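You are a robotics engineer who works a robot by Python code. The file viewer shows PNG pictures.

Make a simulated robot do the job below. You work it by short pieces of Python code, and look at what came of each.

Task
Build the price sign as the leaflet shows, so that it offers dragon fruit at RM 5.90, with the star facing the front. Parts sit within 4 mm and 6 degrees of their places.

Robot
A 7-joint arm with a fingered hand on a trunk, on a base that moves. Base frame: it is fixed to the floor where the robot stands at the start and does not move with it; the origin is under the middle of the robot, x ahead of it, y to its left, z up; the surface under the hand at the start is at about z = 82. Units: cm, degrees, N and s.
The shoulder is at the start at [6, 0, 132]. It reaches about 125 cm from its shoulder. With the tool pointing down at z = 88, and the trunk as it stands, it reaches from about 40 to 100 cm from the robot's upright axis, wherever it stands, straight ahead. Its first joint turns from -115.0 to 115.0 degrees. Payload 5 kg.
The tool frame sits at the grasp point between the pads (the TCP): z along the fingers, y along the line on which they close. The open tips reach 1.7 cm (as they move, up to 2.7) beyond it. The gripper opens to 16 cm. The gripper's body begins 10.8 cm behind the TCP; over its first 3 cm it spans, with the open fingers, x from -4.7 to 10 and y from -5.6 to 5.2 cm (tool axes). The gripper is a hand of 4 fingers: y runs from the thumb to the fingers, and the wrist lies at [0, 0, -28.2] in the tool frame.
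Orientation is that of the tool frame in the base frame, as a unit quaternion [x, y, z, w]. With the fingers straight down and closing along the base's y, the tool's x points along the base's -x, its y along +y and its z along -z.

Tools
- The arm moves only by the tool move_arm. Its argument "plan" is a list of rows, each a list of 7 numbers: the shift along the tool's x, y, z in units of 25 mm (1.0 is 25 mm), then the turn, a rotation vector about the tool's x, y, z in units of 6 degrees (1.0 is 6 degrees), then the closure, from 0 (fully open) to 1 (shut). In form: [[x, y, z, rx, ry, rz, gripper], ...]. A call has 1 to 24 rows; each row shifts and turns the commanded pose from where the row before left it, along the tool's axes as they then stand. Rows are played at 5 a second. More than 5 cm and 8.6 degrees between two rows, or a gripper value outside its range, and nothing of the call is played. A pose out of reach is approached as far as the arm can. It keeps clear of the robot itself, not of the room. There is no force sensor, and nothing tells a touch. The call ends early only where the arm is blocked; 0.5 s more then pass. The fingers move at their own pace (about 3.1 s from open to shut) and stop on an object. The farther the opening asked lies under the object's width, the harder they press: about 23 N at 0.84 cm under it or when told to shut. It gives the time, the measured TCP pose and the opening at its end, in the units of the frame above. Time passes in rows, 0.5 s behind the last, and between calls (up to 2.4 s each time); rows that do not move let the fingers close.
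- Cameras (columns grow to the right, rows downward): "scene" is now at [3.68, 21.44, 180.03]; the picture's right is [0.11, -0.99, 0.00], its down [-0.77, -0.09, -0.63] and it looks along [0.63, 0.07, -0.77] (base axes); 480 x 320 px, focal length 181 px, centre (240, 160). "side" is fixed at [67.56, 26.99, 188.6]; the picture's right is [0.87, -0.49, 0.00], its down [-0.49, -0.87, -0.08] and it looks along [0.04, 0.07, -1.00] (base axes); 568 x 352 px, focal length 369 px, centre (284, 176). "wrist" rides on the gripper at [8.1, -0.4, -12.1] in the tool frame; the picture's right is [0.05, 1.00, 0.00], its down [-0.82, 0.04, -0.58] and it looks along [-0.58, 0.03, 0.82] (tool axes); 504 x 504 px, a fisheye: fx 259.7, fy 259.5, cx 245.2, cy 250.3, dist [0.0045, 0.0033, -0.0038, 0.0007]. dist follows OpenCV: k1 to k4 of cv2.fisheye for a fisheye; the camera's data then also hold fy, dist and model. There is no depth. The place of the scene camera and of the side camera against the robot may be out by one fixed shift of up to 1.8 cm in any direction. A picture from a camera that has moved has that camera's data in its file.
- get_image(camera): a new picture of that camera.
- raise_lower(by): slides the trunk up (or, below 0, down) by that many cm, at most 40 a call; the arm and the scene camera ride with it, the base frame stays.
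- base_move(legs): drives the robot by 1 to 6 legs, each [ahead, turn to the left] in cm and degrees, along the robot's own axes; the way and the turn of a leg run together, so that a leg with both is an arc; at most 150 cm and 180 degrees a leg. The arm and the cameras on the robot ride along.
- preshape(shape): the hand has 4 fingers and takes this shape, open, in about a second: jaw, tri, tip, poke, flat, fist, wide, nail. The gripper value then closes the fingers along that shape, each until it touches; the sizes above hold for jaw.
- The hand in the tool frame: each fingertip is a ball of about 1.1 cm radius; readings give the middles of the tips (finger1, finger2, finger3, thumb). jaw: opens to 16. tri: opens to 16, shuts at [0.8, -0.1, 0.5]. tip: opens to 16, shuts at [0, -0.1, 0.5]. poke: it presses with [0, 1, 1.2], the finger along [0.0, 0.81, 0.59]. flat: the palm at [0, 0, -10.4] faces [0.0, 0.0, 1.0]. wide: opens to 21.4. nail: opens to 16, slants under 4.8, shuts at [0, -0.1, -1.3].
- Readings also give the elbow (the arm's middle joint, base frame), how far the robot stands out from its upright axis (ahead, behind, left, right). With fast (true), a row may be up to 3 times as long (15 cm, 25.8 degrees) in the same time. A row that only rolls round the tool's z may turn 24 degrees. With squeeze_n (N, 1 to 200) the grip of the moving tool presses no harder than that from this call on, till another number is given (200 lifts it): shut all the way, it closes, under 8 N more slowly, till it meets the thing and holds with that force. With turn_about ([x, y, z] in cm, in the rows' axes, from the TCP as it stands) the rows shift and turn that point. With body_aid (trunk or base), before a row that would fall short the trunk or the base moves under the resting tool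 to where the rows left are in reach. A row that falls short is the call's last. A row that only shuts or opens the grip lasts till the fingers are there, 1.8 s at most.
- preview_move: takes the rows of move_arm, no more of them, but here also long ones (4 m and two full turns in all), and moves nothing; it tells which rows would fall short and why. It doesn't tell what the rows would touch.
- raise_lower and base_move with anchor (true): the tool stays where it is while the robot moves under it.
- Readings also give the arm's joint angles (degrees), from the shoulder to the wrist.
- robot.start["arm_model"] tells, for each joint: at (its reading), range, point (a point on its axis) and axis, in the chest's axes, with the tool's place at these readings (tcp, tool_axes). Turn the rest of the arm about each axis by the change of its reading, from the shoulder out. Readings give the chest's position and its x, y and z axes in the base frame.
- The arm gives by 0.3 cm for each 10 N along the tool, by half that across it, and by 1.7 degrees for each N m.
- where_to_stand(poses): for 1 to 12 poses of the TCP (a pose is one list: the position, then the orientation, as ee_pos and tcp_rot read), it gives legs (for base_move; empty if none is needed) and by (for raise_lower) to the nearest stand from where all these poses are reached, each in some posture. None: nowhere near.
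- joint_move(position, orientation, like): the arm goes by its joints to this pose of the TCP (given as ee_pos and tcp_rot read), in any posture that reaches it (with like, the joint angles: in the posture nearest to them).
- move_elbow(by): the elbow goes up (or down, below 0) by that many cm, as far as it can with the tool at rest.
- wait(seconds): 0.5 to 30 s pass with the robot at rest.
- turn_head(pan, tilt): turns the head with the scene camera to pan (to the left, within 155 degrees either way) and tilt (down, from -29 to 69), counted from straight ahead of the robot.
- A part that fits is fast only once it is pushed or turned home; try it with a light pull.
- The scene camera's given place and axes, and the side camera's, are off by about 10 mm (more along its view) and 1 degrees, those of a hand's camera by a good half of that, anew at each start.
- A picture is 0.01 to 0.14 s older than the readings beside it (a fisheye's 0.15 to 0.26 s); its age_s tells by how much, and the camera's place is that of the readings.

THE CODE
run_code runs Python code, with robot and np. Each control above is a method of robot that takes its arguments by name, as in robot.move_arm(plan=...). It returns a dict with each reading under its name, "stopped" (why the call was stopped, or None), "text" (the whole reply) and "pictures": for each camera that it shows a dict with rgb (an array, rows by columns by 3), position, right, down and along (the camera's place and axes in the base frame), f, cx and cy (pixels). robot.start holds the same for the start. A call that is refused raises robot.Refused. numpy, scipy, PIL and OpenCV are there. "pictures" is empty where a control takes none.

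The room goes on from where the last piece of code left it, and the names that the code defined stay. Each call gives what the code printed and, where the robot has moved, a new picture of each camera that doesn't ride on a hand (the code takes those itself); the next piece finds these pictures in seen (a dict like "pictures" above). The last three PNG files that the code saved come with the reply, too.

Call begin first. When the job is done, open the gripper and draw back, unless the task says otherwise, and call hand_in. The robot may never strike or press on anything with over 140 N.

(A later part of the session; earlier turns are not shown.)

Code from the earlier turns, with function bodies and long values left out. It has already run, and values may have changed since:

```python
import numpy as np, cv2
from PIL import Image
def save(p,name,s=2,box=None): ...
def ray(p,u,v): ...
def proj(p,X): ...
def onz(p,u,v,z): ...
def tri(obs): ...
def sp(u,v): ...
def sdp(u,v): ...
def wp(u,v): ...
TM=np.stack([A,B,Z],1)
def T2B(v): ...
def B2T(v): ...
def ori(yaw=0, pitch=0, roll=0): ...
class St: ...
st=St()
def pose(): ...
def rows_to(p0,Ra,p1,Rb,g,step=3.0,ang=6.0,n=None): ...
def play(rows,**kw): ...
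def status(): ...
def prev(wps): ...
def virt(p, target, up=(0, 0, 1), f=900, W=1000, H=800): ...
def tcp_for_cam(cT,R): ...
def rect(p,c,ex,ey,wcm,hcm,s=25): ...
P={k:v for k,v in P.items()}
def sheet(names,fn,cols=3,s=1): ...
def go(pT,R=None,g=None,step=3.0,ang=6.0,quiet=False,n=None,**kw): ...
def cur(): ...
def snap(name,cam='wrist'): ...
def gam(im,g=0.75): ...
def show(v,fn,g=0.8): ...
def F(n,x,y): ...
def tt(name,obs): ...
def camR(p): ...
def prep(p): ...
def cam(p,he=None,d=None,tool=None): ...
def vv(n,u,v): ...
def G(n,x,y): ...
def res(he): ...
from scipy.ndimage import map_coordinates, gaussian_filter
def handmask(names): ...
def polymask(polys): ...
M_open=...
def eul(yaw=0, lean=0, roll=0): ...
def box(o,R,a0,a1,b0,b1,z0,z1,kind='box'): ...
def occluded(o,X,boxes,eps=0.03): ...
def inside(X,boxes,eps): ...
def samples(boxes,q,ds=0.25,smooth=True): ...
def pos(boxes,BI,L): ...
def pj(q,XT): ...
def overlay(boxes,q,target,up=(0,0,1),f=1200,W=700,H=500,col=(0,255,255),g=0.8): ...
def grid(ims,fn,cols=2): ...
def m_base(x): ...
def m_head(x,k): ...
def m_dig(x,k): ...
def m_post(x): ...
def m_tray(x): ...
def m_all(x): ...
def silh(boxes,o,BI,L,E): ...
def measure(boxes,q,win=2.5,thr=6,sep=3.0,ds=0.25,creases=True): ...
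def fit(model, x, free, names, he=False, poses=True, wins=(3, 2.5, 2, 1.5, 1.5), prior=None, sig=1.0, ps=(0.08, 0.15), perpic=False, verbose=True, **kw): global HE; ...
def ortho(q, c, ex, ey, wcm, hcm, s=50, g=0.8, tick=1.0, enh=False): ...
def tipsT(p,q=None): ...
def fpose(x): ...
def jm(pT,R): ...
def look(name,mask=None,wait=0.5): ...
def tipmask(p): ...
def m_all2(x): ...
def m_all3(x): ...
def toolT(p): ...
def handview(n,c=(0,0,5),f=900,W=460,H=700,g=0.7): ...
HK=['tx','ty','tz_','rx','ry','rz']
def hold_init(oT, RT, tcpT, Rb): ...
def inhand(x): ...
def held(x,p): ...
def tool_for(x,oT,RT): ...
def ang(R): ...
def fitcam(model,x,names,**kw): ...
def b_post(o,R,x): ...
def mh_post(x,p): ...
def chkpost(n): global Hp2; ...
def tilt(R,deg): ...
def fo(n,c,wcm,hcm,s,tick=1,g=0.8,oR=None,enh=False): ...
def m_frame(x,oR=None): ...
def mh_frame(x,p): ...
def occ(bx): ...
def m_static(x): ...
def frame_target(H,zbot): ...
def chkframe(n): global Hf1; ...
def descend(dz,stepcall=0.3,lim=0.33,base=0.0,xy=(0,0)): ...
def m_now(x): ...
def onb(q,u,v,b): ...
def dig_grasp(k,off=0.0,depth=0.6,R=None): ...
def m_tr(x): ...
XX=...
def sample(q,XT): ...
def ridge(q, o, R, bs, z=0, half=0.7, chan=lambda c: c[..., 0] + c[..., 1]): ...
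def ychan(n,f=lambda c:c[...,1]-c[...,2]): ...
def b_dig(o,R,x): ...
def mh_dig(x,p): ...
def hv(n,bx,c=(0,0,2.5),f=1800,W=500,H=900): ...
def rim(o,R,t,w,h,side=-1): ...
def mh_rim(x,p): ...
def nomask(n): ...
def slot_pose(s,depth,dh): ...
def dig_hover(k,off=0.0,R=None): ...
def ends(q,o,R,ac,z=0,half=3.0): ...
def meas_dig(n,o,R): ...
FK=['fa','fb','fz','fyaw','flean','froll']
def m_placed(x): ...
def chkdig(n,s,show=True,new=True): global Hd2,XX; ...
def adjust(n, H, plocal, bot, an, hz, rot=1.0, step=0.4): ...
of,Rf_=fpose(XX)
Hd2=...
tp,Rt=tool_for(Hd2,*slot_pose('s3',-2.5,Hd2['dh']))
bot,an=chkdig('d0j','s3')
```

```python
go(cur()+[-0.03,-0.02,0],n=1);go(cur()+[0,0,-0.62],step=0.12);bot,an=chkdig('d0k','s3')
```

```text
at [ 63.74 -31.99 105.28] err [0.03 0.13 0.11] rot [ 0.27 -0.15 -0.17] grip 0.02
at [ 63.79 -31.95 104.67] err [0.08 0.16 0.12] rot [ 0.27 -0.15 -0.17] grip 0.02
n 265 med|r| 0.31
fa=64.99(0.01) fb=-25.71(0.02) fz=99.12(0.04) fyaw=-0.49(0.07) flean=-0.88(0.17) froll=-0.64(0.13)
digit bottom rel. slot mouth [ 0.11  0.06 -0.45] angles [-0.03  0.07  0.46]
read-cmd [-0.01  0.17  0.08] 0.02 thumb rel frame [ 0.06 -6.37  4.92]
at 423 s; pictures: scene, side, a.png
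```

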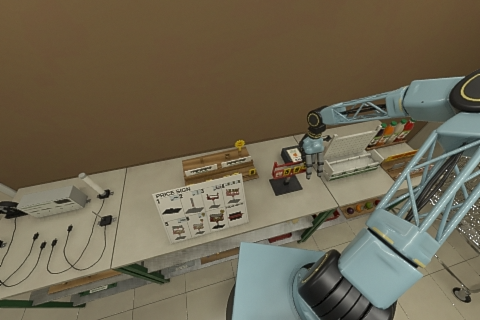

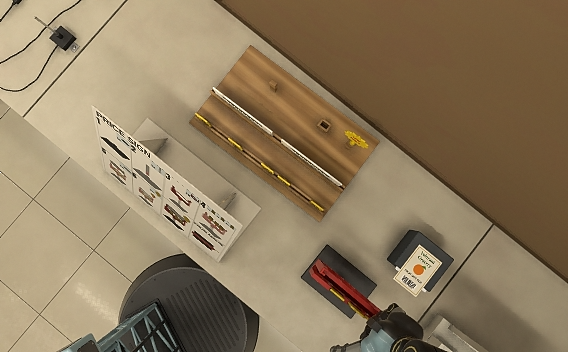

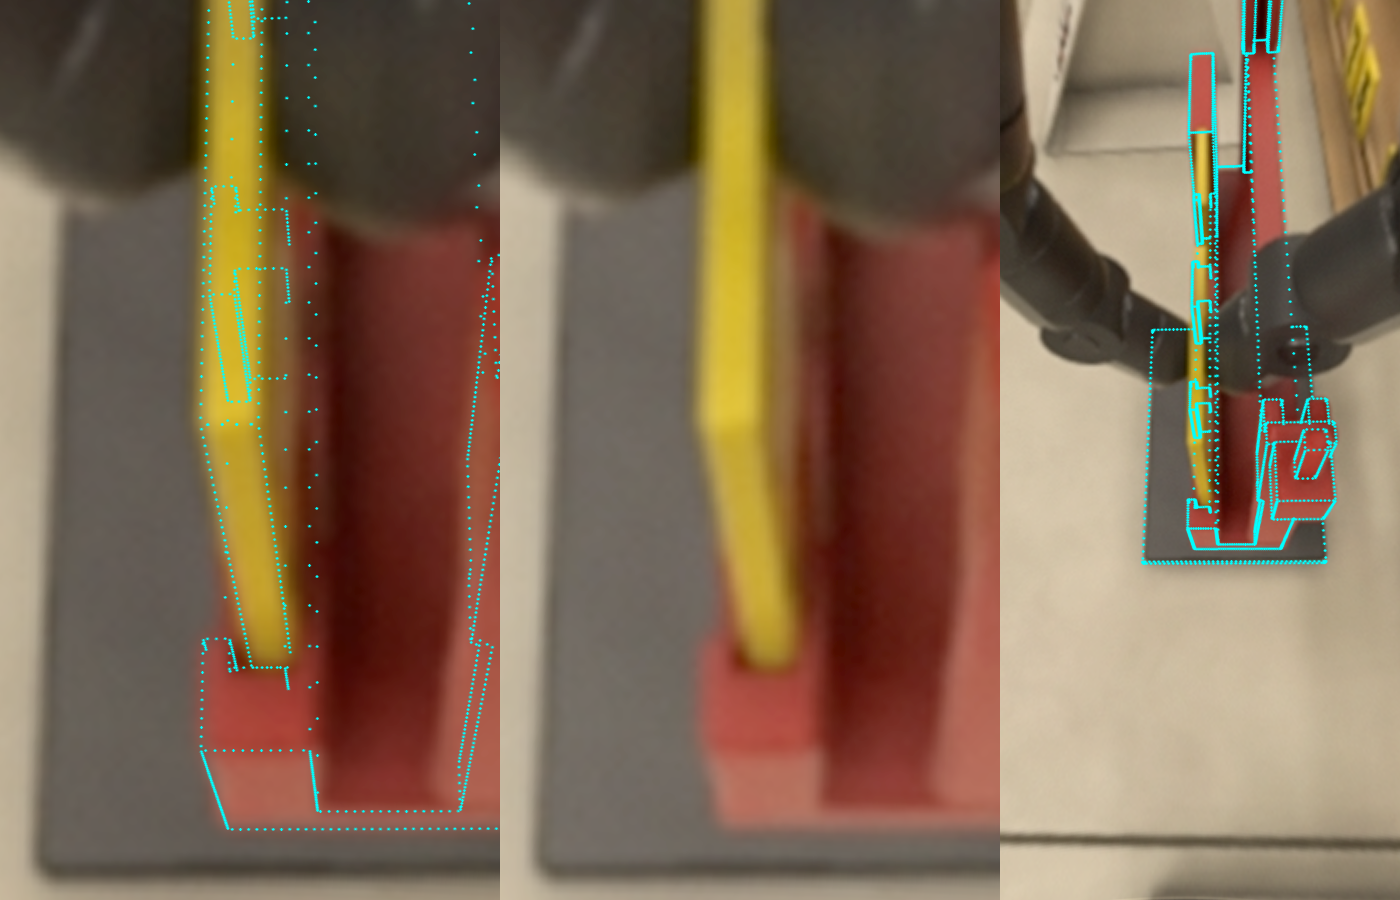

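```python
go(cur()+[-0.12,-0.04,0],n=2);go(cur()+[0,0,-0.15],n=2);bot,an=chkdig('d0l','s3')
```

```text
at [ 63.74 -32.11 104.65] err [0.14 0.04 0.1 ] rot [ 0.27 -0.15 -0.17] grip 0.02
at [ 63.61 -32.11 104.57] err [0.02 0.05 0.17] rot [ 0.27 -0.15 -0.17] grip 0.02
n 288 med|r| 0.36
fa=65.00(0.01) fb=-25.67(0.02) fz=99.11(0.04) fyaw=-0.60(0.06) flean=-1.04(0.16) froll=-0.58(0.14)
digit bottom rel. slot mouth [-0.06  0.01 -0.54] angles [0.19 0.16 0.39]
read-cmd [-0.06  0.21  0.12] 0.02 thumb rel frame [-0.1  -6.41  4.83]
at 425 s; pictures: scene, side, a.png
```

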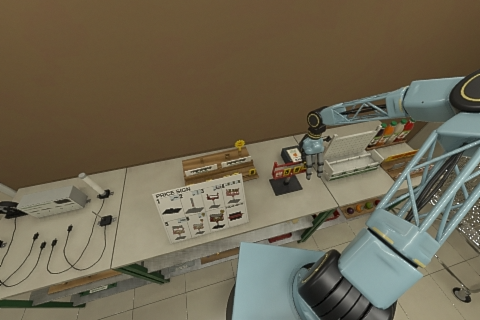

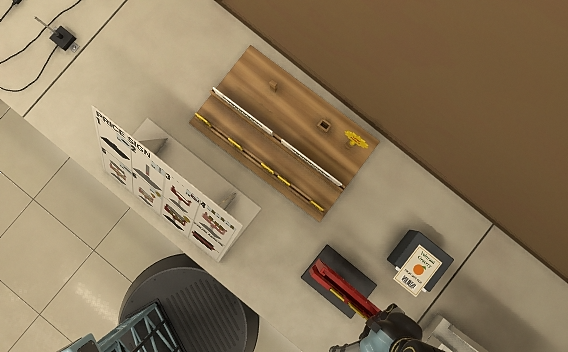

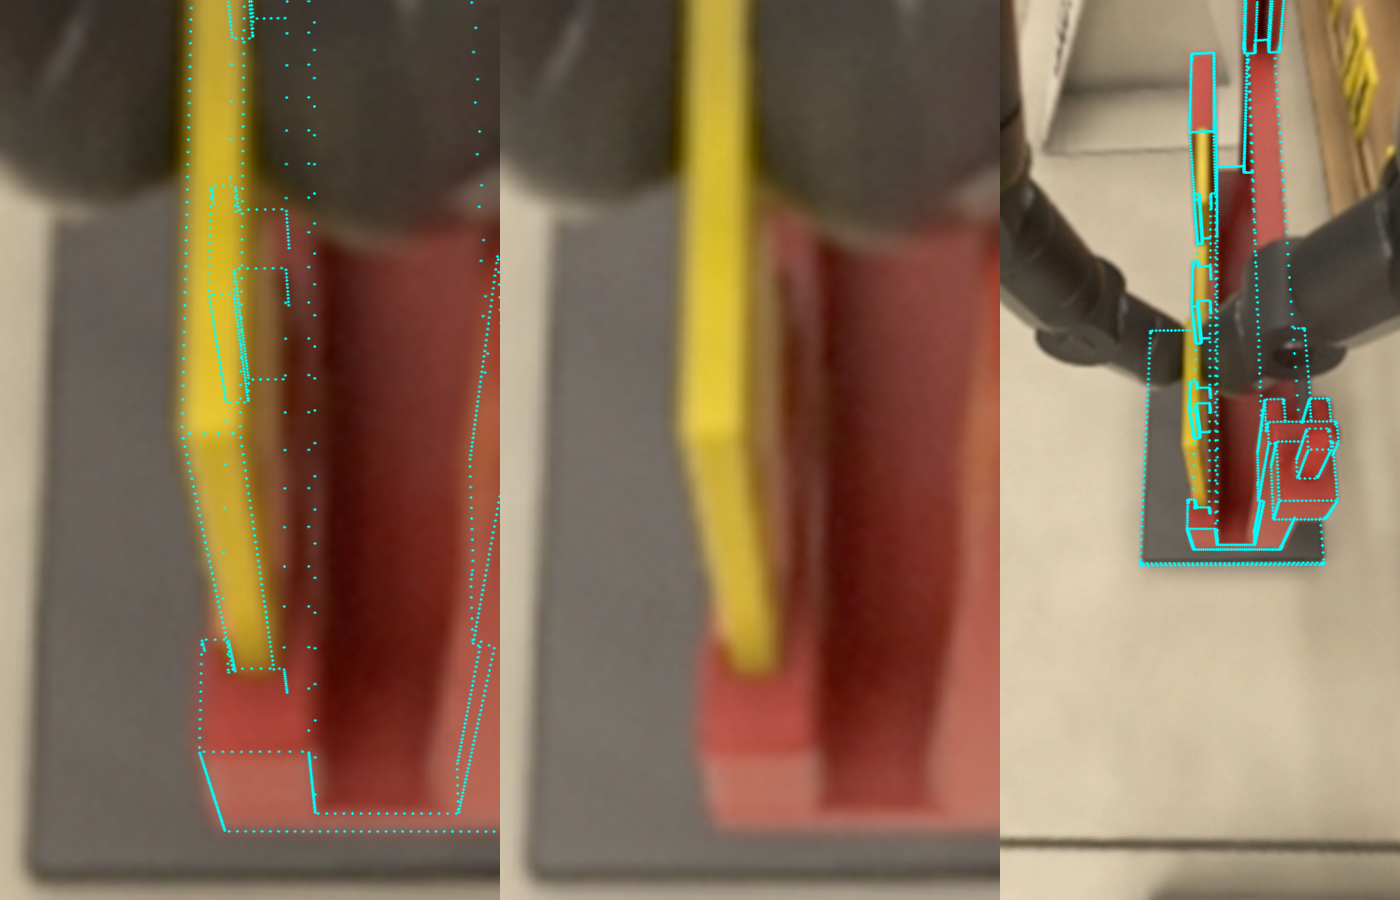

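```python
go(cur()+[-0.08,0,0.0],g=0.95,n=1);look('d0m',wait=1.0);print(st.r['grip_width'],st.r['fingertips'])
go(cur()+[-0.05,0,2.5],step=0.5);look('d0n')
placed=['s1','s2','s3']
go(cur()+[0,0,9],step=1.5)
st.r=robot.preshape(shape='jaw');st.g=0
go([60,-26,116],ori(45,10));go([57,-26,106],ori(0,45));look('v0',M_open)
go([56,-26,101],ori(0,55));look('v1',M_open);status()
XX=fit(lambda x:m_frame(x)+m_base(x)+m_placed(x),XX,FK,['v0','v1'],wins=(3,2,1.5),thr=5)
of,Rf_=fpose(XX)
grid([ortho(cam(P[n]),of+Rf_@np.array([-1.5,0,0]),-Rf_[:,1],-Rf_[:,2],24,10,55) for n in('v0','v1')],'a.png',1)
```

```text
at [ 63.57 -32.01 104.59] err [0.06 0.15 0.19] rot [ 0.27 -0.15 -0.17] grip 0.74
0.83 [[3.0, 12.36, -1.4], [-0.02, 1.42, 0.69], [-2.98, 12.27, -1.39], [0.04, -1.69, 0.42]]
at [ 63.58 -32.03 107.07] err [0.12 0.12 0.17] rot [ 0.27 -0.15 -0.17] grip 0.83
at [ 63.41 -32.22 115.91] err [-0.05 -0.07  0.01] rot [ 0.27 -0.15 -0.17] grip 0.83
at [ 60.03 -25.99 116.05] err [0.03 0.01 0.05] rot [ 0.01  0.1  -0.01] grip 15.97
!!! time_s: 436.6
ee_pos: [62.84, -3.09, 106.43]
tcp_rot: [-0.192, 0.91, 0.072, 0.361]
grip_width: 15.97
shape: jaw
fingertips: [[2.98, 9.06, 0.62], [-0.01, 9.01, 0.69], [-2.98, 8.96, 0.54], [0.03, -9.26, 0.44]]
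joint angles: [52.7, 37.5, 38.0, 146.6, -20.2, -29.2, -120.3]
elbow: [33.06, -25.01, 169.64]
out of reach, approached as far as the arm can: row 10 (row 10: joint 4 at its end (1 is at the shoulder); short by 0.5 cm and 3.0 degrees)
joints allow a turn about the tool's z of: [290.0, -150.0]
trunk travel left (down, up): [-67.4, 31.6]
robot x, y, heading: [5.28, -0.03, -0.1]
stands out: [63.8, 31.0, 35.0, 35.0]
chest position: [5.0, 0.03, 131.98]
chest axes: [[1.0, 0.0002, -0.0001], [-0.0002, 1.0, -0.0001], [0.0001, 0.0001, 1.0]]
head pan, tilt: [6.3, 50.8]
Traceback (most recent call last):
  File "code69", line 7, in <module>
    go([60,-26,116],ori(45,10));go([57,-26,106],ori(0,45));look('v0',M_open)
                                ~~^^^^^^^^^^^^^^^^^^^^^^^^
  File "code9", line 12, in go
    print('!!!',r['text']); st.cp,st.cR=pose(); raise RuntimeError('move fell short')
                                                ^^^^^^^^^^^^^^^^^^^^^^^^^^^^^^^^^^^^^
RuntimeError: move fell short
at 437 s; pictures: scene, side
```

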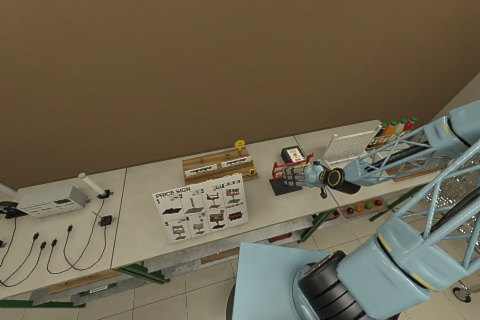

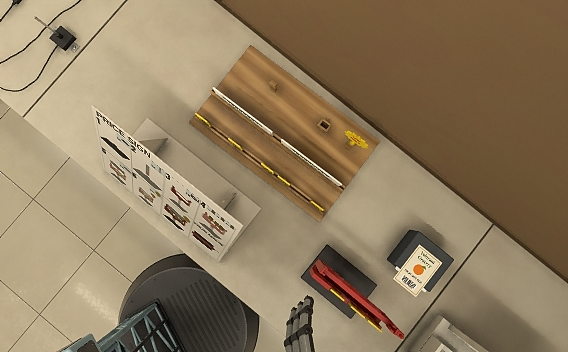

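```python
look('v0',M_open);status()
XX=fit(lambda x:m_frame(x)+m_base(x)+m_placed(x),XX,FK,['v0'],wins=(3,2,1.5),thr=5)
of,Rf_=fpose(XX)
grid([ortho(cam(P['v0']),of+Rf_@np.array([-1.5,0,0]),-Rf_[:,1],-Rf_[:,2],24,12,55)],'a.png',1)
```

```text
T pos [ 57.33 -25.92 106.44] grip 15.97 joints [52.7, 37.5, 38.0, 146.6, -20.2, -29.2, -120.3] t 437.1
n 580 med|r| 0.31
fa=64.91(0.05) fb=-25.75(0.05) fz=99.06(0.05) fyaw=0.59(0.53) flean=-1.39(0.38) froll=-0.06(0.26)
at 437 s; pictures: scene, side, a.png
```

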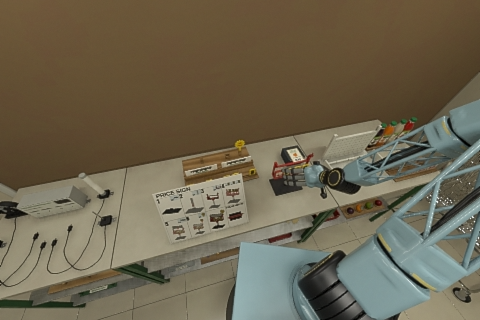

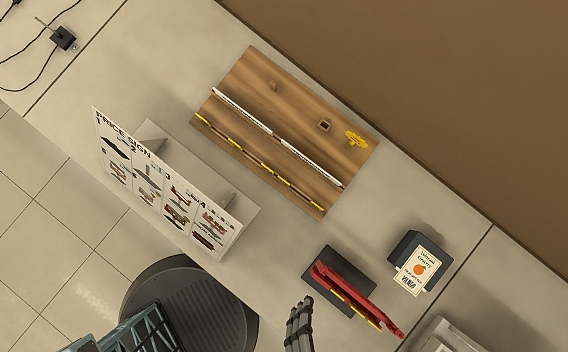

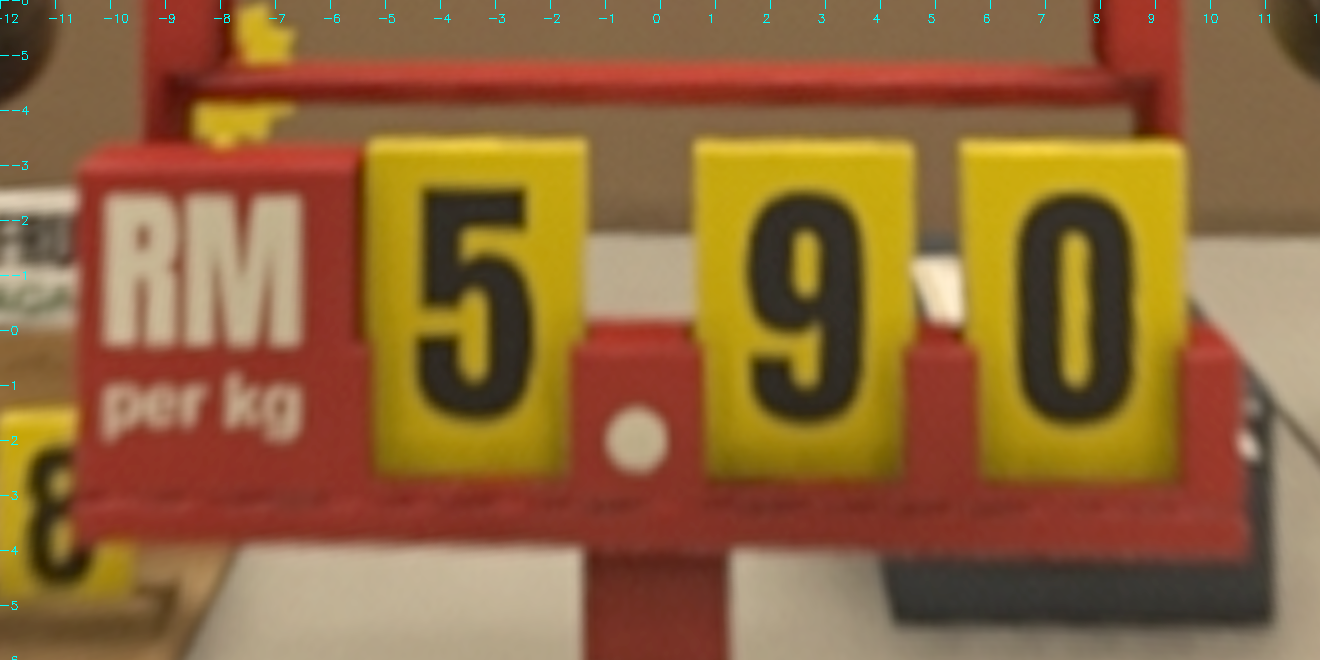

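```python
XX.update(fa=64.99,fb=-25.72,fz=99.05,fyaw=-0.55,flean=-0.9,froll=-0.5)
go([60,-26,116],ori(0,10));go([70,-18,117],ori(-60,0),g=0.82)
Rh=tilt(ori(-90+1.87,0),-5.0)
go([85,1.3,110],Rh);jm([85.1,1.3,106],Rh)
oH=np.array([85.15,1.29,92.38]);RH=eul(1.87)
th=oH+[0,0,-1.1]-B2T(Rh@np.array([0,-0.03,0.5]));print(th)
go(th+[0,0,3.5],step=1.5)
def meas_head(n):
    look(n);q=cam(P[n]);rr=ridge(q,oH,RH,[-9,-8,-7,3,5,7,8,9],chan=lambda c:c[...,2]);
    s=np.arange(-11,11,0.01);pl=np.polyfit(rr[:,0],rr[:,1],1)
    X=np.array([[oH+RH@np.array([np.polyval(pl,b)+da,b,0]) for b in s] for da in(-.08,0,.08)]);f=sample(q,X).mean(0)[:,2]
    g=np.gradient(gaussian_filter(f,4));lo=s<-9;hi=s>9;e=(s[lo][g[lo].argmax()],s[hi][g[hi].argmin()])
    top=oH+RH@np.array([pl[1],np.mean(e),0]);t_=toolT(P[n])[0]
    print('ridge',rr[:,1],rr[:,2],'yaw',-np.degrees(pl[0]),'ends',np.array(e),'top',top,'tool-cmd',t_-cur(),'=> cmd frame',top-(t_-cur())*[1,1,0])
meas_head('Ha');go(th+[0,0,2.5]);meas_head('Hb')
grid([ortho(cam(P[n]),oH,-RH[:,1],-RH[:,0],24,4,58) for n in('Ha','Hb')],'a.png',1);status()
grid([ortho(cam(P['b5']),oH+[-0.2,0,-3],-RH[:,1],[0,0,-1],24,12,40)],'b.png',1)
```

```text
at [ 59.91 -26.06 116.33] err [-0.09 -0.06  0.33] rot [ 0.05 -0.06  0.27] grip 15.97
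at [ 69.95 -18.   117.15] err [-0.05  0.    0.15] rot [-0.15 -0.17  0.07] grip 3.44
at [ 84.88   1.41 110.34] err [-0.12  0.11  0.34] rot [-0.07 -0.12  0.23] grip 3.09
jm [ 85.04   1.29 105.95] err [-0.06 -0.01 -0.05] rot [-0.01 -0.21  0.24] None
[85.14  1.29 91.78]
at [85.19  1.3  95.34] err [0.06 0.01 0.06] rot [-0.01 -0.21  0.24] grip 3.09
ridge [-0.22 -0.24 -0.27 -0.24 -0.22 -0.27 -0.28 -0.27] [0.37 0.4  0.54 0.48 0.45 0.55 0.55 0.5 ] yaw 0.08511329565349138 ends [-10.06   9.72] top [84.9   1.11 92.38] tool-cmd [-0.07 -0.09  0.06] => cmd frame [84.97  1.2  92.38]
at [85.2   1.35 94.26] err [ 0.07  0.06 -0.02] rot [-0.07 -0.12  0.23] grip 3.09
ridge [-0.08 -0.09 -0.12 -0.07 -0.07 -0.06 -0.09 -0.12] [0.41 0.41 0.42 0.44 0.44 0.45 0.51 0.55] yaw -0.02629516451083506 ends [-9.84  9.72] top [85.06  1.23 92.38] tool-cmd [ 0.08 -0.03 -0.17] => cmd frame [84.98  1.26 92.38]
T pos [85.23  1.35 94.25] grip 3.09 joints [-23.8, 54.0, 2.7, 91.5, -4.9, 29.5, 5.9] t 448.5
at 449 s; pictures: scene, side, a.png, b.png
```

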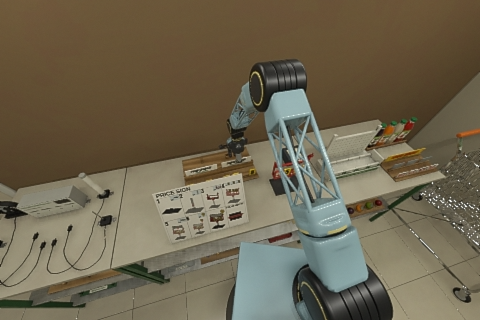

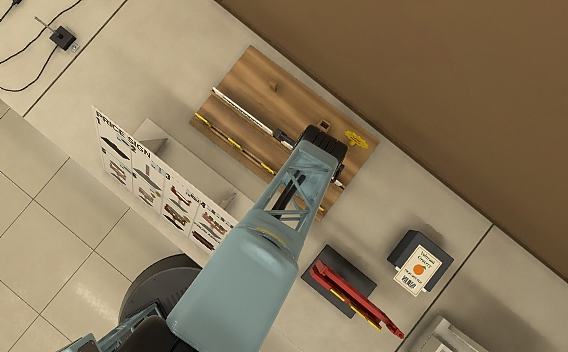

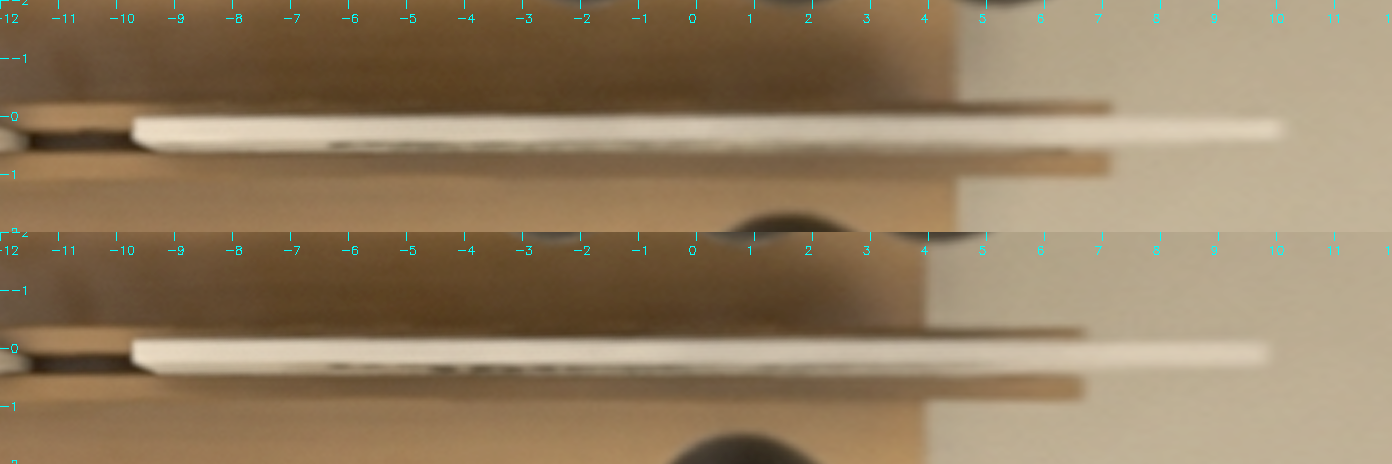

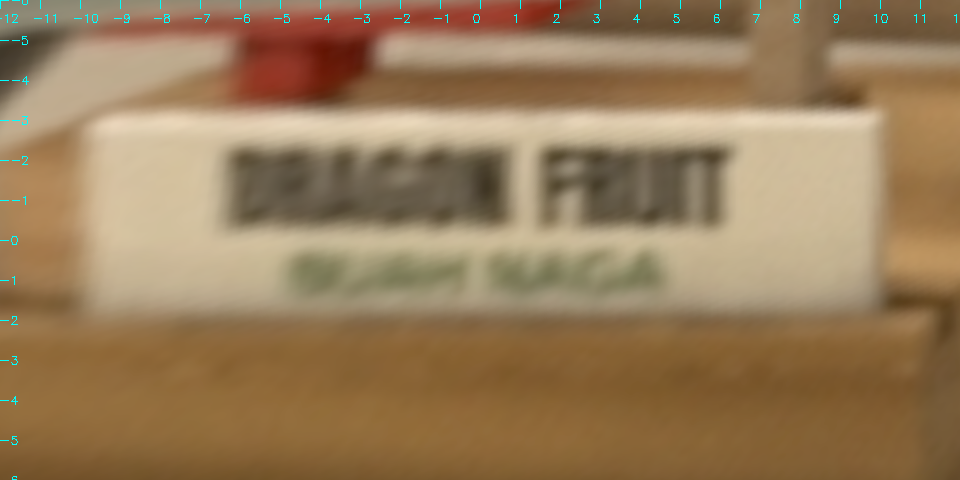

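```python
tg=np.array([85.07,1.24,91.78])
go(tg,step=0.7);go(cur(),g=0.92,squeeze_n=12);look('Hc')
go(cur(),g=1.0,squeeze_n=12);look('Hd',wait=1.5);print(st.r['grip_width'],st.r['fingertips'])
go(tg+[0,0,2.5],step=0.4);look('He');print(st.r['grip_width'],st.r['fingertips'])
go(tg+[0,0,10],step=1);look('Hf');print(st.r['grip_width'],st.r['fingertips'])
grid([handview(n,(3.5,0,1),f=520,W=350,H=1000) for n in('Hc','Hd','He','Hf')],'a.png',4)
```

```text
at [85.12  1.28 91.65] err [ 0.05  0.04 -0.13] rot [-0.07 -0.12  0.23] grip 3.09
at [85.06  1.33 91.67] err [-0.01  0.09 -0.11] rot [-0.07 -0.12  0.23] grip 1.38
at [85.06  1.33 91.66] err [-0.01  0.09 -0.12] rot [-0.07 -0.12  0.23] grip 0.05
0.0 [[3.0, 0.97, 0.53], [0.04, 1.02, 0.64], [-3.03, 1.01, 0.72], [0.0, -1.31, 0.38]]
at [85.13  1.3  94.34] err [0.06 0.06 0.06] rot [-0.01 -0.21  0.24] grip 0.0
0.0 [[3.0, 0.97, 0.53], [0.04, 1.02, 0.64], [-3.03, 1.01, 0.72], [0.0, -1.31, 0.38]]
at [ 84.98   1.32 101.73] err [-0.09  0.08 -0.05] rot [-0.01 -0.21  0.24] grip 0.0
0.0 [[3.0, 0.97, 0.53], [0.04, 1.02, 0.64], [-3.03, 1.01, 0.72], [0.0, -1.31, 0.38]]
at 460 s; pictures: scene, side, a.png
```

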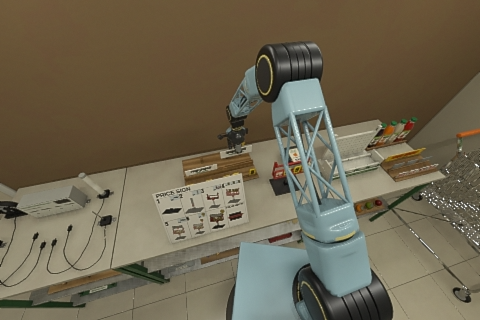

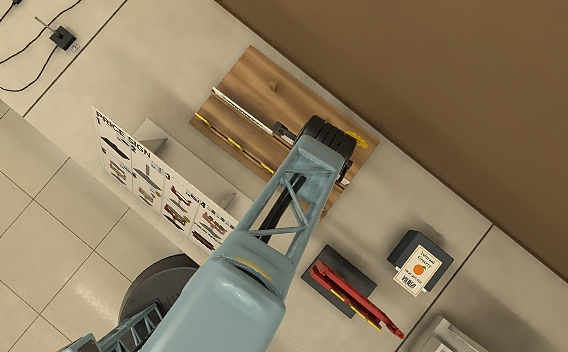

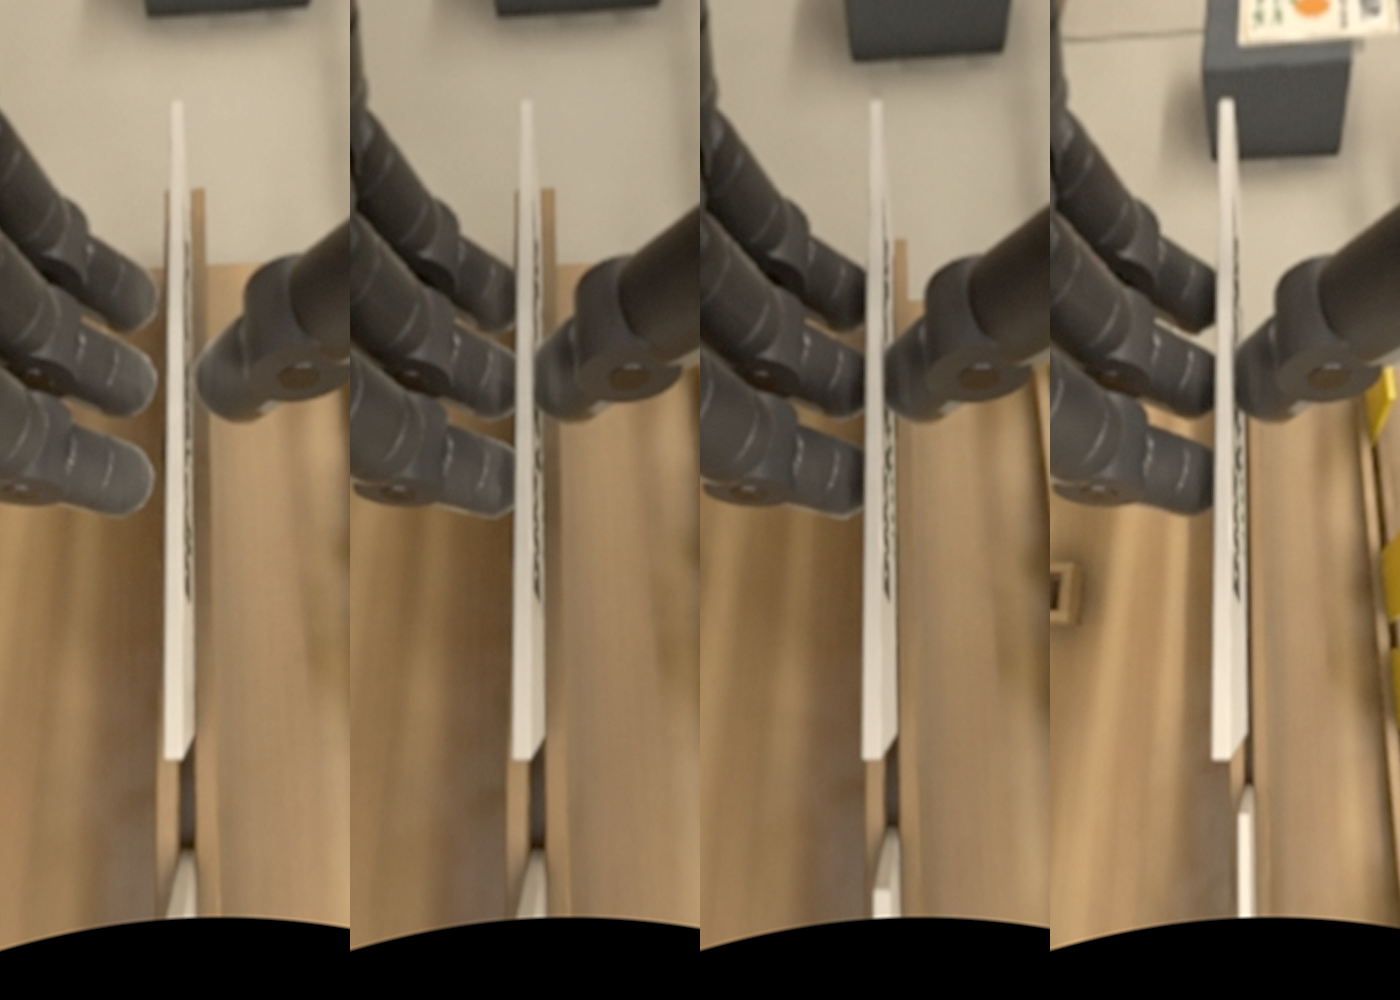

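```python
Hh=hold_init([85.02,1.24,92.38],RH,tg,Rh);Hh.update(dt=0.4,dw=19.6,dh=5.6)
def mh_head(x,p): return b_dig(*held(x,p),x)
for n in['Hd','He','Hf']:
    Hh1=fit(mh_head,Hh,HK+['dh'],[n],poses=False,perpic=True,wins=(3,2,1.5),prior=dict(tx=0.15,tz_=0.12,dh=0.4,ry=0.3),ds=0.25,sep=2.0,creases=False)
    o,R=held(Hh1,P[n]);print(o,ang(R))
def head_pose(h,dh,X=None):
    o,R=fpose(XX if X is None else X);return o+R@np.array([1.225,0,h+dh]),R
tp,Rt=tool_for(Hh1,*head_pose(9.2,Hh1['dh']));print(tp,ang(TM.T@Rt@ori(-90).T@TM))
go([85,1,117],step=2);go([72,-22,118],step=2.5);go([tp[0],tp[1],118],Rt,step=2);go(tp,step=1)
def chkhead(n,new=True):
    global Hh1
    if new: look(n)
    P[n]['d']=np.zeros(6)
    Hh1=fit(mh_head,Hh1,HK,[n],poses=False,perpic=True,wins=(2,1.5),prior=dict(tx=0.05,tz_=0.05,ry=0.2,rx=0.7),ds=0.25,sep=2.0,creases=False)
    Xn=fit(lambda x:m_frame(x)+m_placed(x)+occ(mh_head(Hh1,P[n])),XX,FK,[n],poses=False,wins=(4,3,2,1.5),thr=5,prior=dict(fa=0.3,fb=0.2,fz=0.15,fyaw=1.5,flean=1,froll=0.6))
    o,R=held(Hh1,P[n]);of,Rf_=fpose(Xn);bot=Rf_.T@(o-R[:,2]*Hh1['dh']-of)-[1.225,0,0]
    print('card bottom rel. frame',bot,'angles',ang(Rf_.T@R))
    t_,R_=toolT(P[n]);print('read-cmd',t_-cur(),st.r['grip_width'])
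    bx=m_frame(Xn)+mh_head(Hh1,P[n]);ims=[]
    for b,f in((9.5,1500),(-9.5,2200)):
        c=of+Rf_@np.array([1.2,b,8.5])
        ims+=[overlay(bx,cam(P[n]),c,up=(0,-1,0),f=f,W=350,H=700),gam(virt(cam(P[n]),c,up=(0,-1,0),f=f,W=350,H=700)['rgb'],0.7)]
    grid(ims,'a.png',4);st.Xn=Xn
    return bot,ang(Rf_.T@R)
bot,an=chkhead('Hg');status()
```

```text
n 87 med|r| 0.17
tx=-0.02(0.03) ty=0.04(0.01) tz_=-0.60(0.12) rx=0.79(0.29) ry=-0.00(0.29) rz=0.37(0.09) dh=5.55(0.38)
[85.02  1.11 92.23] [ 1.68  0.71 -0.06]
n 81 med|r| 0.19
tx=-0.02(0.03) ty=0.05(0.01) tz_=-0.59(0.12) rx=1.35(0.31) ry=0.01(0.29) rz=0.33(0.10) dh=5.63(0.39)
[85.16  1.19 95.  ] [ 1.72  1.19 -0.07]
n 95 med|r| 0.17
tx=-0.02(0.04) ty=0.05(0.01) tz_=-0.61(0.11) rx=1.61(0.31) ry=-0.03(0.29) rz=0.41(0.09) dh=5.67(0.37)
[ 85.02   1.21 102.4 ] [1.72 1.53 0.1 ]
[ 66.02 -25.58 113.32] [-0.08 -7.51 -0.52]
at [ 85.17   1.03 117.04] err [0.17 0.03 0.04] rot [-0.07 -0.12  0.23] grip 0.0
at [ 72.04 -22.12 118.14] err [ 0.04 -0.12  0.14] rot [ 0.18 -0.09  0.34] grip 0.0
at [ 66.04 -25.63 118.19] err [ 0.03 -0.04  0.19] rot [0.04 0.26 0.25] grip 0.0
at [ 66.   -25.59 113.44] err [-0.01 -0.01  0.12] rot [-0.08  0.03  0.18] grip 0.0
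n 92 med|r| 0.24
tx=-0.04(0.03) ty=0.08(0.01) tz_=-0.61(0.05) rx=1.95(0.20) ry=-0.06(0.20) rz=0.37(0.10)
n 161 med|r| 0.22
fa=64.97(0.03) fb=-25.67(0.03) fz=99.16(0.06) fyaw=-0.36(0.13) flean=-0.24(0.34) froll=-0.38(0.31)
card bottom rel. frame [-0.07 -0.14  9.28] angles [ 0.13 -0.36 -0.16]
read-cmd [ 0.01 -0.09  0.18] 0.0
T pos [ 66.03 -25.6  113.44] grip 0.0 joints [4.2, 24.9, 4.3, 117.8, 0.9, 30.1, -22.8] t 467.5
at 468 s; pictures: scene, side, a.png
```

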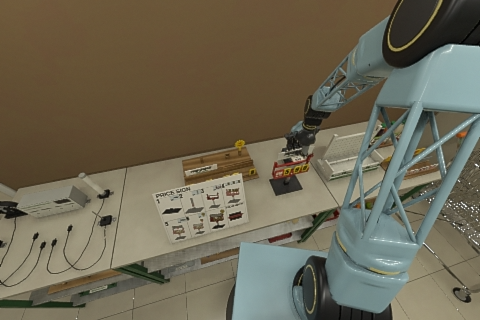

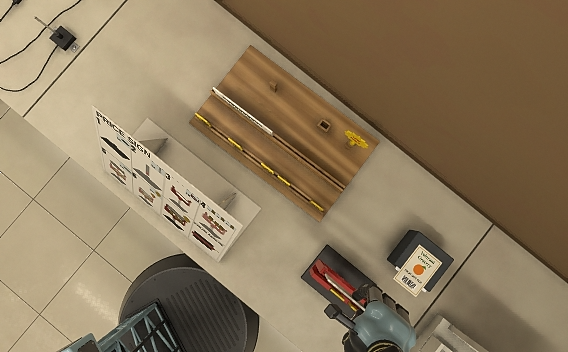

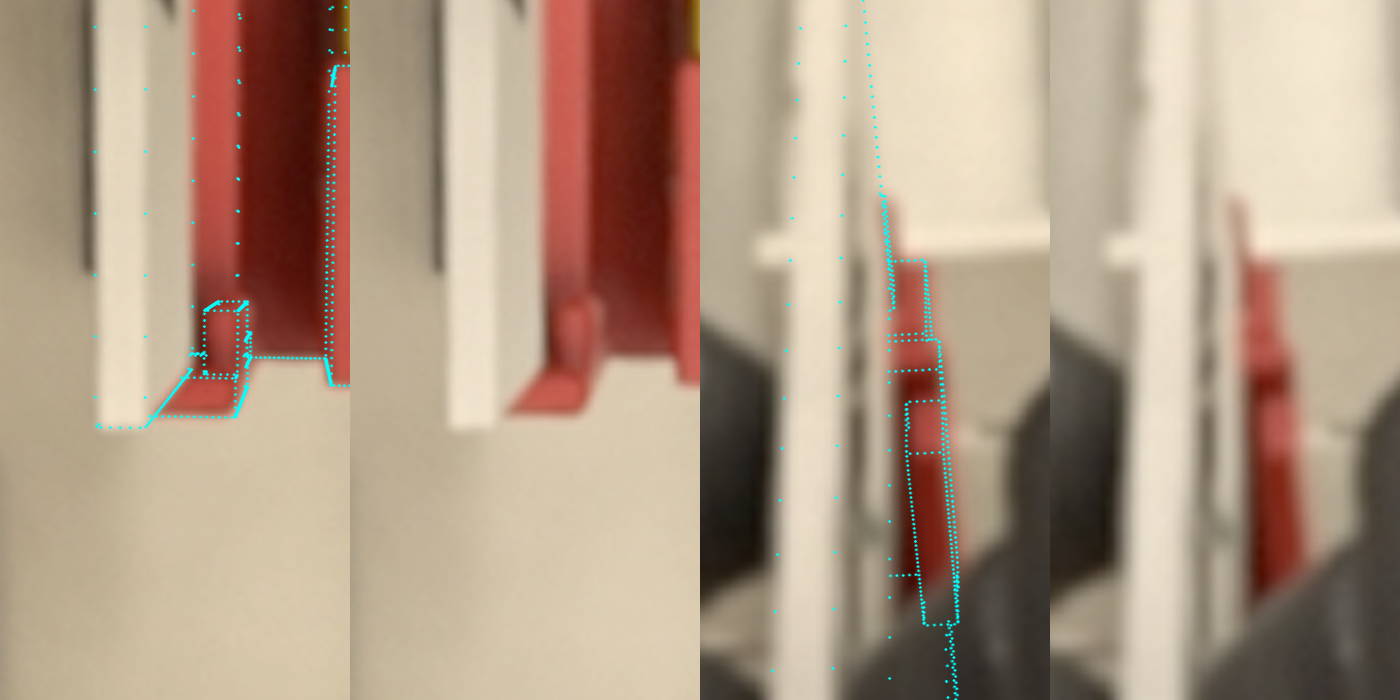

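```python
XX.update({k:st.Xn[k] for k in FK})
an[1]=0
adjust('Hg',Hh1,[0,0,-Hh1['dh']],bot,an,7.9,rot=0.7)
bot,an=chkhead('Hh')
if abs(bot[0])<0.15 and abs(bot[1])<0.15:
    descend(1.5,lim=0.4,base=0.1,xy=(-bot[0]*0.7,-bot[1]*0.7));bot,an=chkhead('Hi')
```

```text
at [ 66.25 -25.44 111.9 ] err [ 0.16  0.02 -0.04] rot [-0.2   0.03  0.27] grip 0.0
n 81 med|r| 0.15
tx=-0.04(0.03) ty=0.08(0.02) tz_=-0.60(0.05) rx=2.03(0.21) ry=-0.06(0.19) rz=0.43(0.10)
n 154 med|r| 0.23
fa=64.99(0.02) fb=-25.75(0.03) fz=99.06(0.07) fyaw=-0.47(0.12) flean=0.04(0.31) froll=-0.32(0.31)
card bottom rel. frame [-0.09 -0.02  7.83] angles [ 0.08 -0.57 -0.33]
read-cmd [ 0.   -0.18  0.  ] 0.0
z 111.64 err [0.04 0.07 0.21] 0.0 [0.04, 1.02, 0.64] [0.0, -1.31, 0.38]
z 111.34 err [-0.11 -0.08  0.11] 0.0 [0.04, 1.02, 0.64] [0.0, -1.31, 0.38]
z 111.04 err [-0.07 -0.2  -0.01] 0.0 [0.04, 1.02, 0.64] [0.0, -1.31, 0.38]
z 110.74 err [ 0.01 -0.06  0.  ] 0.0 [0.04, 1.02, 0.64] [0.0, -1.31, 0.38]
z 110.44 err [ 0.13 -0.14  0.13] 0.0 [0.04, 1.02, 0.64] [0.0, -1.31, 0.38]
n 91 med|r| 0.09
tx=-0.04(0.02) ty=0.07(0.01) tz_=-0.61(0.05) rx=1.99(0.20) ry=-0.06(0.19) rz=0.49(0.09)
n 150 med|r| 0.28
fa=64.93(0.02) fb=-25.79(0.02) fz=99.08(0.06) fyaw=-0.56(0.12) flean=0.40(0.27) froll=-0.20(0.27)
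card bottom rel. frame [-0.03 -0.01  6.39] angles [-0.29 -0.9  -0.38]
read-cmd [-0.   -0.24  0.08] 0.0
at 473 s; pictures: scene, side, a.png
```

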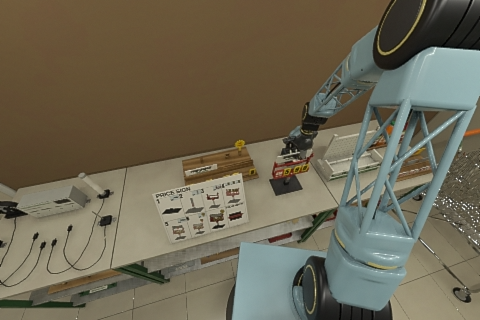

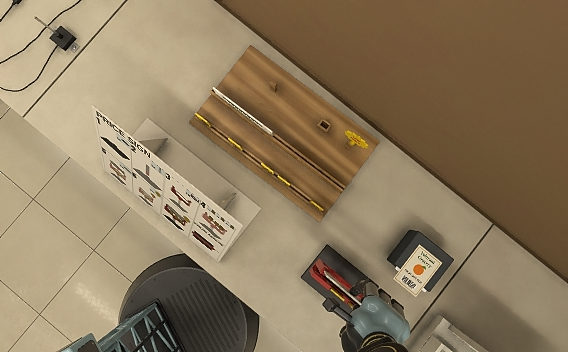

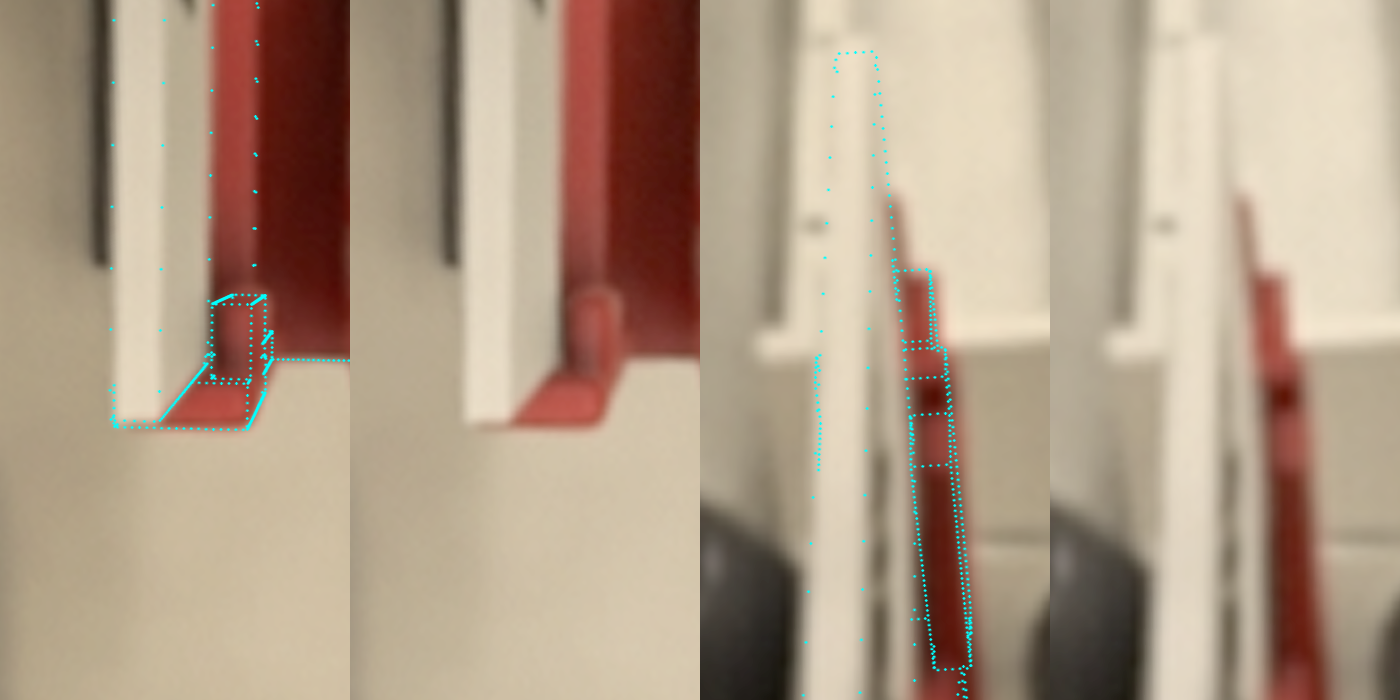

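```python
descend(3.6,lim=0.33,base=0.08);bot,an=chkhead('Hj')
```

```text
z 110.14 err [ 0.06 -0.01 -0.04] 0.0 [0.04, 1.02, 0.64] [0.0, -1.31, 0.38]
z 109.84 err [0.13 0.02 0.05] 0.0 [0.04, 1.02, 0.64] [0.0, -1.31, 0.38]
z 109.54 err [-0.02 -0.    0.  ] 0.0 [0.04, 1.02, 0.64] [0.0, -1.31, 0.38]
z 109.24 err [ 0.05  0.03 -0.06] 0.0 [0.04, 1.02, 0.64] [0.0, -1.31, 0.38]
z 108.94 err [-0.03 -0.01  0.07] 0.0 [0.04, 1.02, 0.64] [0.0, -1.31, 0.38]
z 108.64 err [0.01 0.1  0.09] 0.0 [0.04, 1.02, 0.64] [0.0, -1.31, 0.38]
z 108.34 err [ 0.04  0.07 -0.04] 0.0 [0.04, 1.02, 0.64] [0.0, -1.31, 0.38]
z 108.04 err [0.07 0.02 0.05] 0.0 [0.04, 1.02, 0.64] [0.0, -1.31, 0.38]
z 107.74 err [ 0.19  0.07 -0.07] 0.0 [0.04, 1.02, 0.64] [0.0, -1.31, 0.38]
z 107.44 err [-0.1   0.02  0.06] 0.0 [-0.02, 0.98, 0.61] [0.0, -1.31, 0.38]
z 107.14 err [ 0.13 -0.05  0.43] 0.04 [-0.02, 0.98, 0.61] [0.04, -1.23, 0.29]
load
n 96 med|r| 0.17
tx=-0.03(0.03) ty=0.11(0.01) tz_=-0.61(0.05) rx=1.89(0.19) ry=-0.07(0.20) rz=0.49(0.08)
n 177 med|r| 0.43
fa=65.04(0.02) fb=-25.67(0.02) fz=99.13(0.05) fyaw=-0.82(0.08) flean=-0.15(0.21) froll=-0.17(0.23)
card bottom rel. frame [0.01 0.02 3.36] angles [-0.11 -0.65 -0.44]
read-cmd [ 0.02 -0.13  0.4 ] 0.05
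at 482 s; pictures: scene, side, a.png
```

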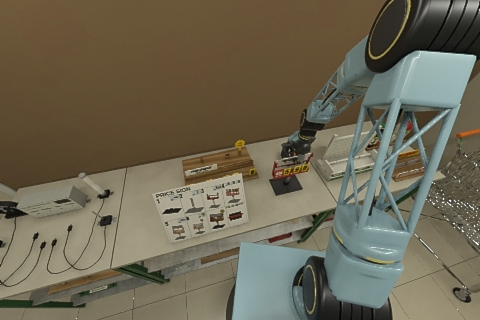

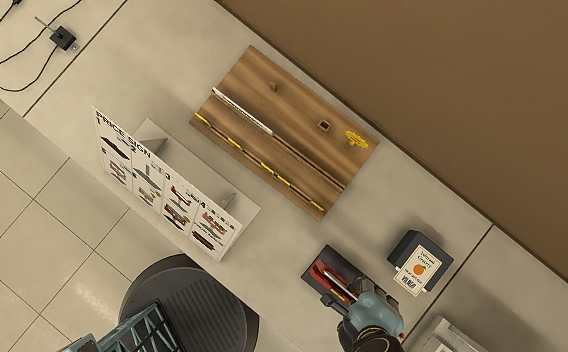

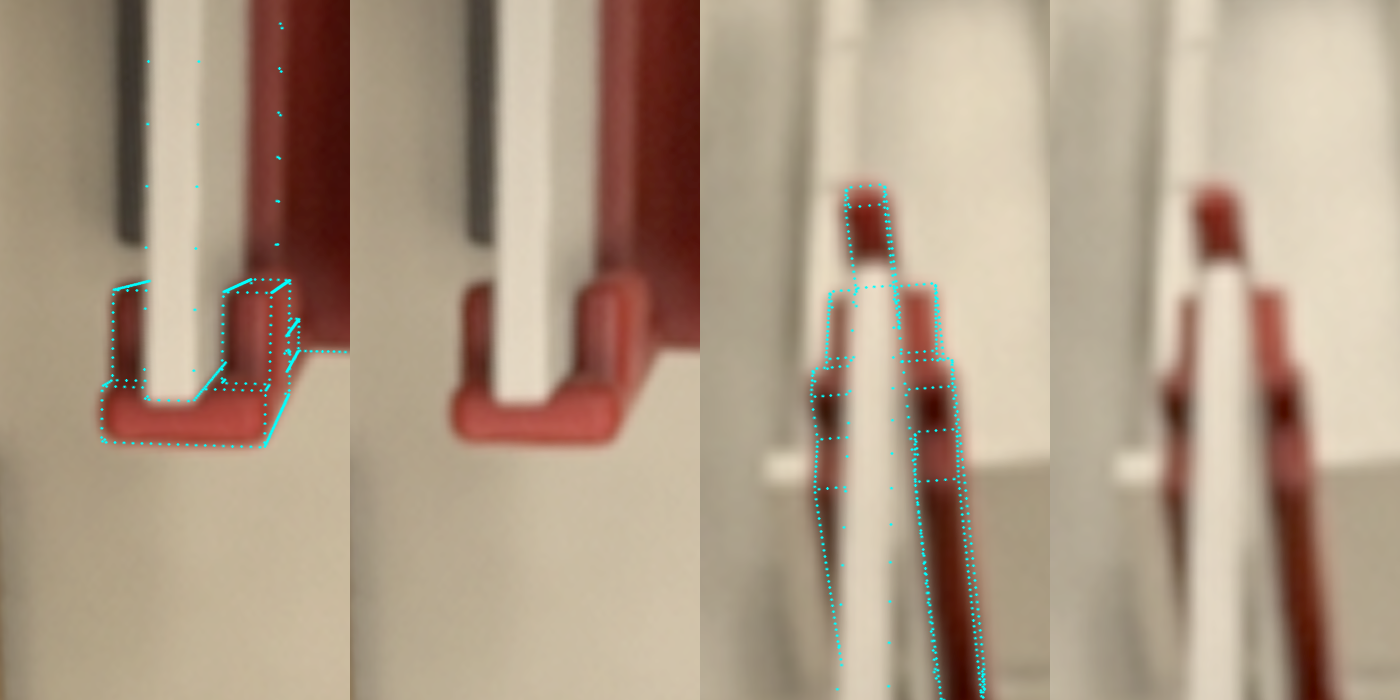

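```python
go(cur()+[0,0,0.33],n=2);go(cur(),g=0.85);look('Hk',wait=0.8)
go(cur()+[0,0,9],step=1.5)
go([76,-14,116],ori(-45,0),g=0.3);go([88,-4,108],ori(0,20),g=0.0)
go([91,-4,100],ori(0,45));look('s0',M_open)
go([91,-6,102],ori(40,30));look('s1',M_open)
go([92,-2,103],ori(-40,30));look('s2',M_open)
go([92,-4,106],ori(-90,0),g=0.82);go([96.7,-4,102],step=1.5);look('s3')
go([96.7,-10,101],step=1.5);look('s4')
for n in['s0','s1','s2','s3','s4']: fitcam(lambda x:m_tray(x)+m_head(x,'PG'),XX,[n],ps=(0.06,0.1))
grid([ortho(cam(P[n]),[96.7,-4,91],[0,-1,0],[0,0,-1],9,16,50) for n in('s0','s1','s2')],'a.png',3)
grid([ortho(cam(P[n]),[96.7,-4,z],[0,-1,0],[-1,0,0],12,3,100,tick=0.5) for n,z in(('s3',95),('s4',95),('f4',95))],'b.png',1);status()
```

```text
at [ 66.13 -25.44 107.69] err [-0.01  0.01  0.22] rot [-0.2  -0.13 -0.15] grip 0.05
at [ 66.04 -25.4  107.51] err [-0.11  0.04  0.04] rot [-0.17  0.02 -0.14] grip 2.27
at [ 66.09 -25.43 116.67] err [-0.05  0.01  0.2 ] rot [-0.17  0.02 -0.14] grip 2.29
at [ 76.11 -13.89 115.85] err [ 0.11  0.11 -0.15] rot [ 0.    0.   -0.04] grip 10.92
at [ 88.03  -3.85 107.96] err [ 0.03  0.15 -0.04] rot [-0.12  0.33  0.12] grip 15.98
at [ 91.01  -3.83 100.02] err [0.01 0.17 0.02] rot [ 0.25  0.07 -0.07] grip 15.98
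at [ 91.07  -5.99 101.93] err [ 0.07  0.01 -0.07] rot [-0.06  0.15  0.03] grip 15.98
at [ 92.1   -1.81 102.99] err [ 0.1   0.19 -0.01] rot [ 0.2 -0.2  0.1] grip 15.98
at [ 92.14  -3.79 106.1 ] err [0.14 0.21 0.1 ] rot [-0.09 -0.06  0.26] grip 3.45
at [ 96.61  -3.9  102.07] err [-0.09  0.1   0.07] rot [-0.06  0.09  0.26] grip 2.98
at [ 96.66 -10.16 100.97] err [-0.04 -0.16 -0.03] rot [0.   0.   0.26] grip 2.98
s0 d [-0.02 -0.02 -0.04] [-0.07  0.03  0.01]
s1 d [ 0.02  0.01 -0.  ] [ 0.   -0.02 -0.01]
s2 d [-0.  0. -0.] [ 0.   -0.01 -0.02]
s3 d [ 0.   -0.03  0.01] [-0.03 -0.    0.02]
s4 d [ 0.01  0.03 -0.01] [ 0.03 -0.01 -0.  ]
T pos [ 96.66  -9.98 100.97] grip 2.98 joints [-43.5, 76.5, -61.4, 62.4, -116.4, -72.3, 147.1] t 505.0
at 505 s; pictures: scene, side, a.png, b.png
```

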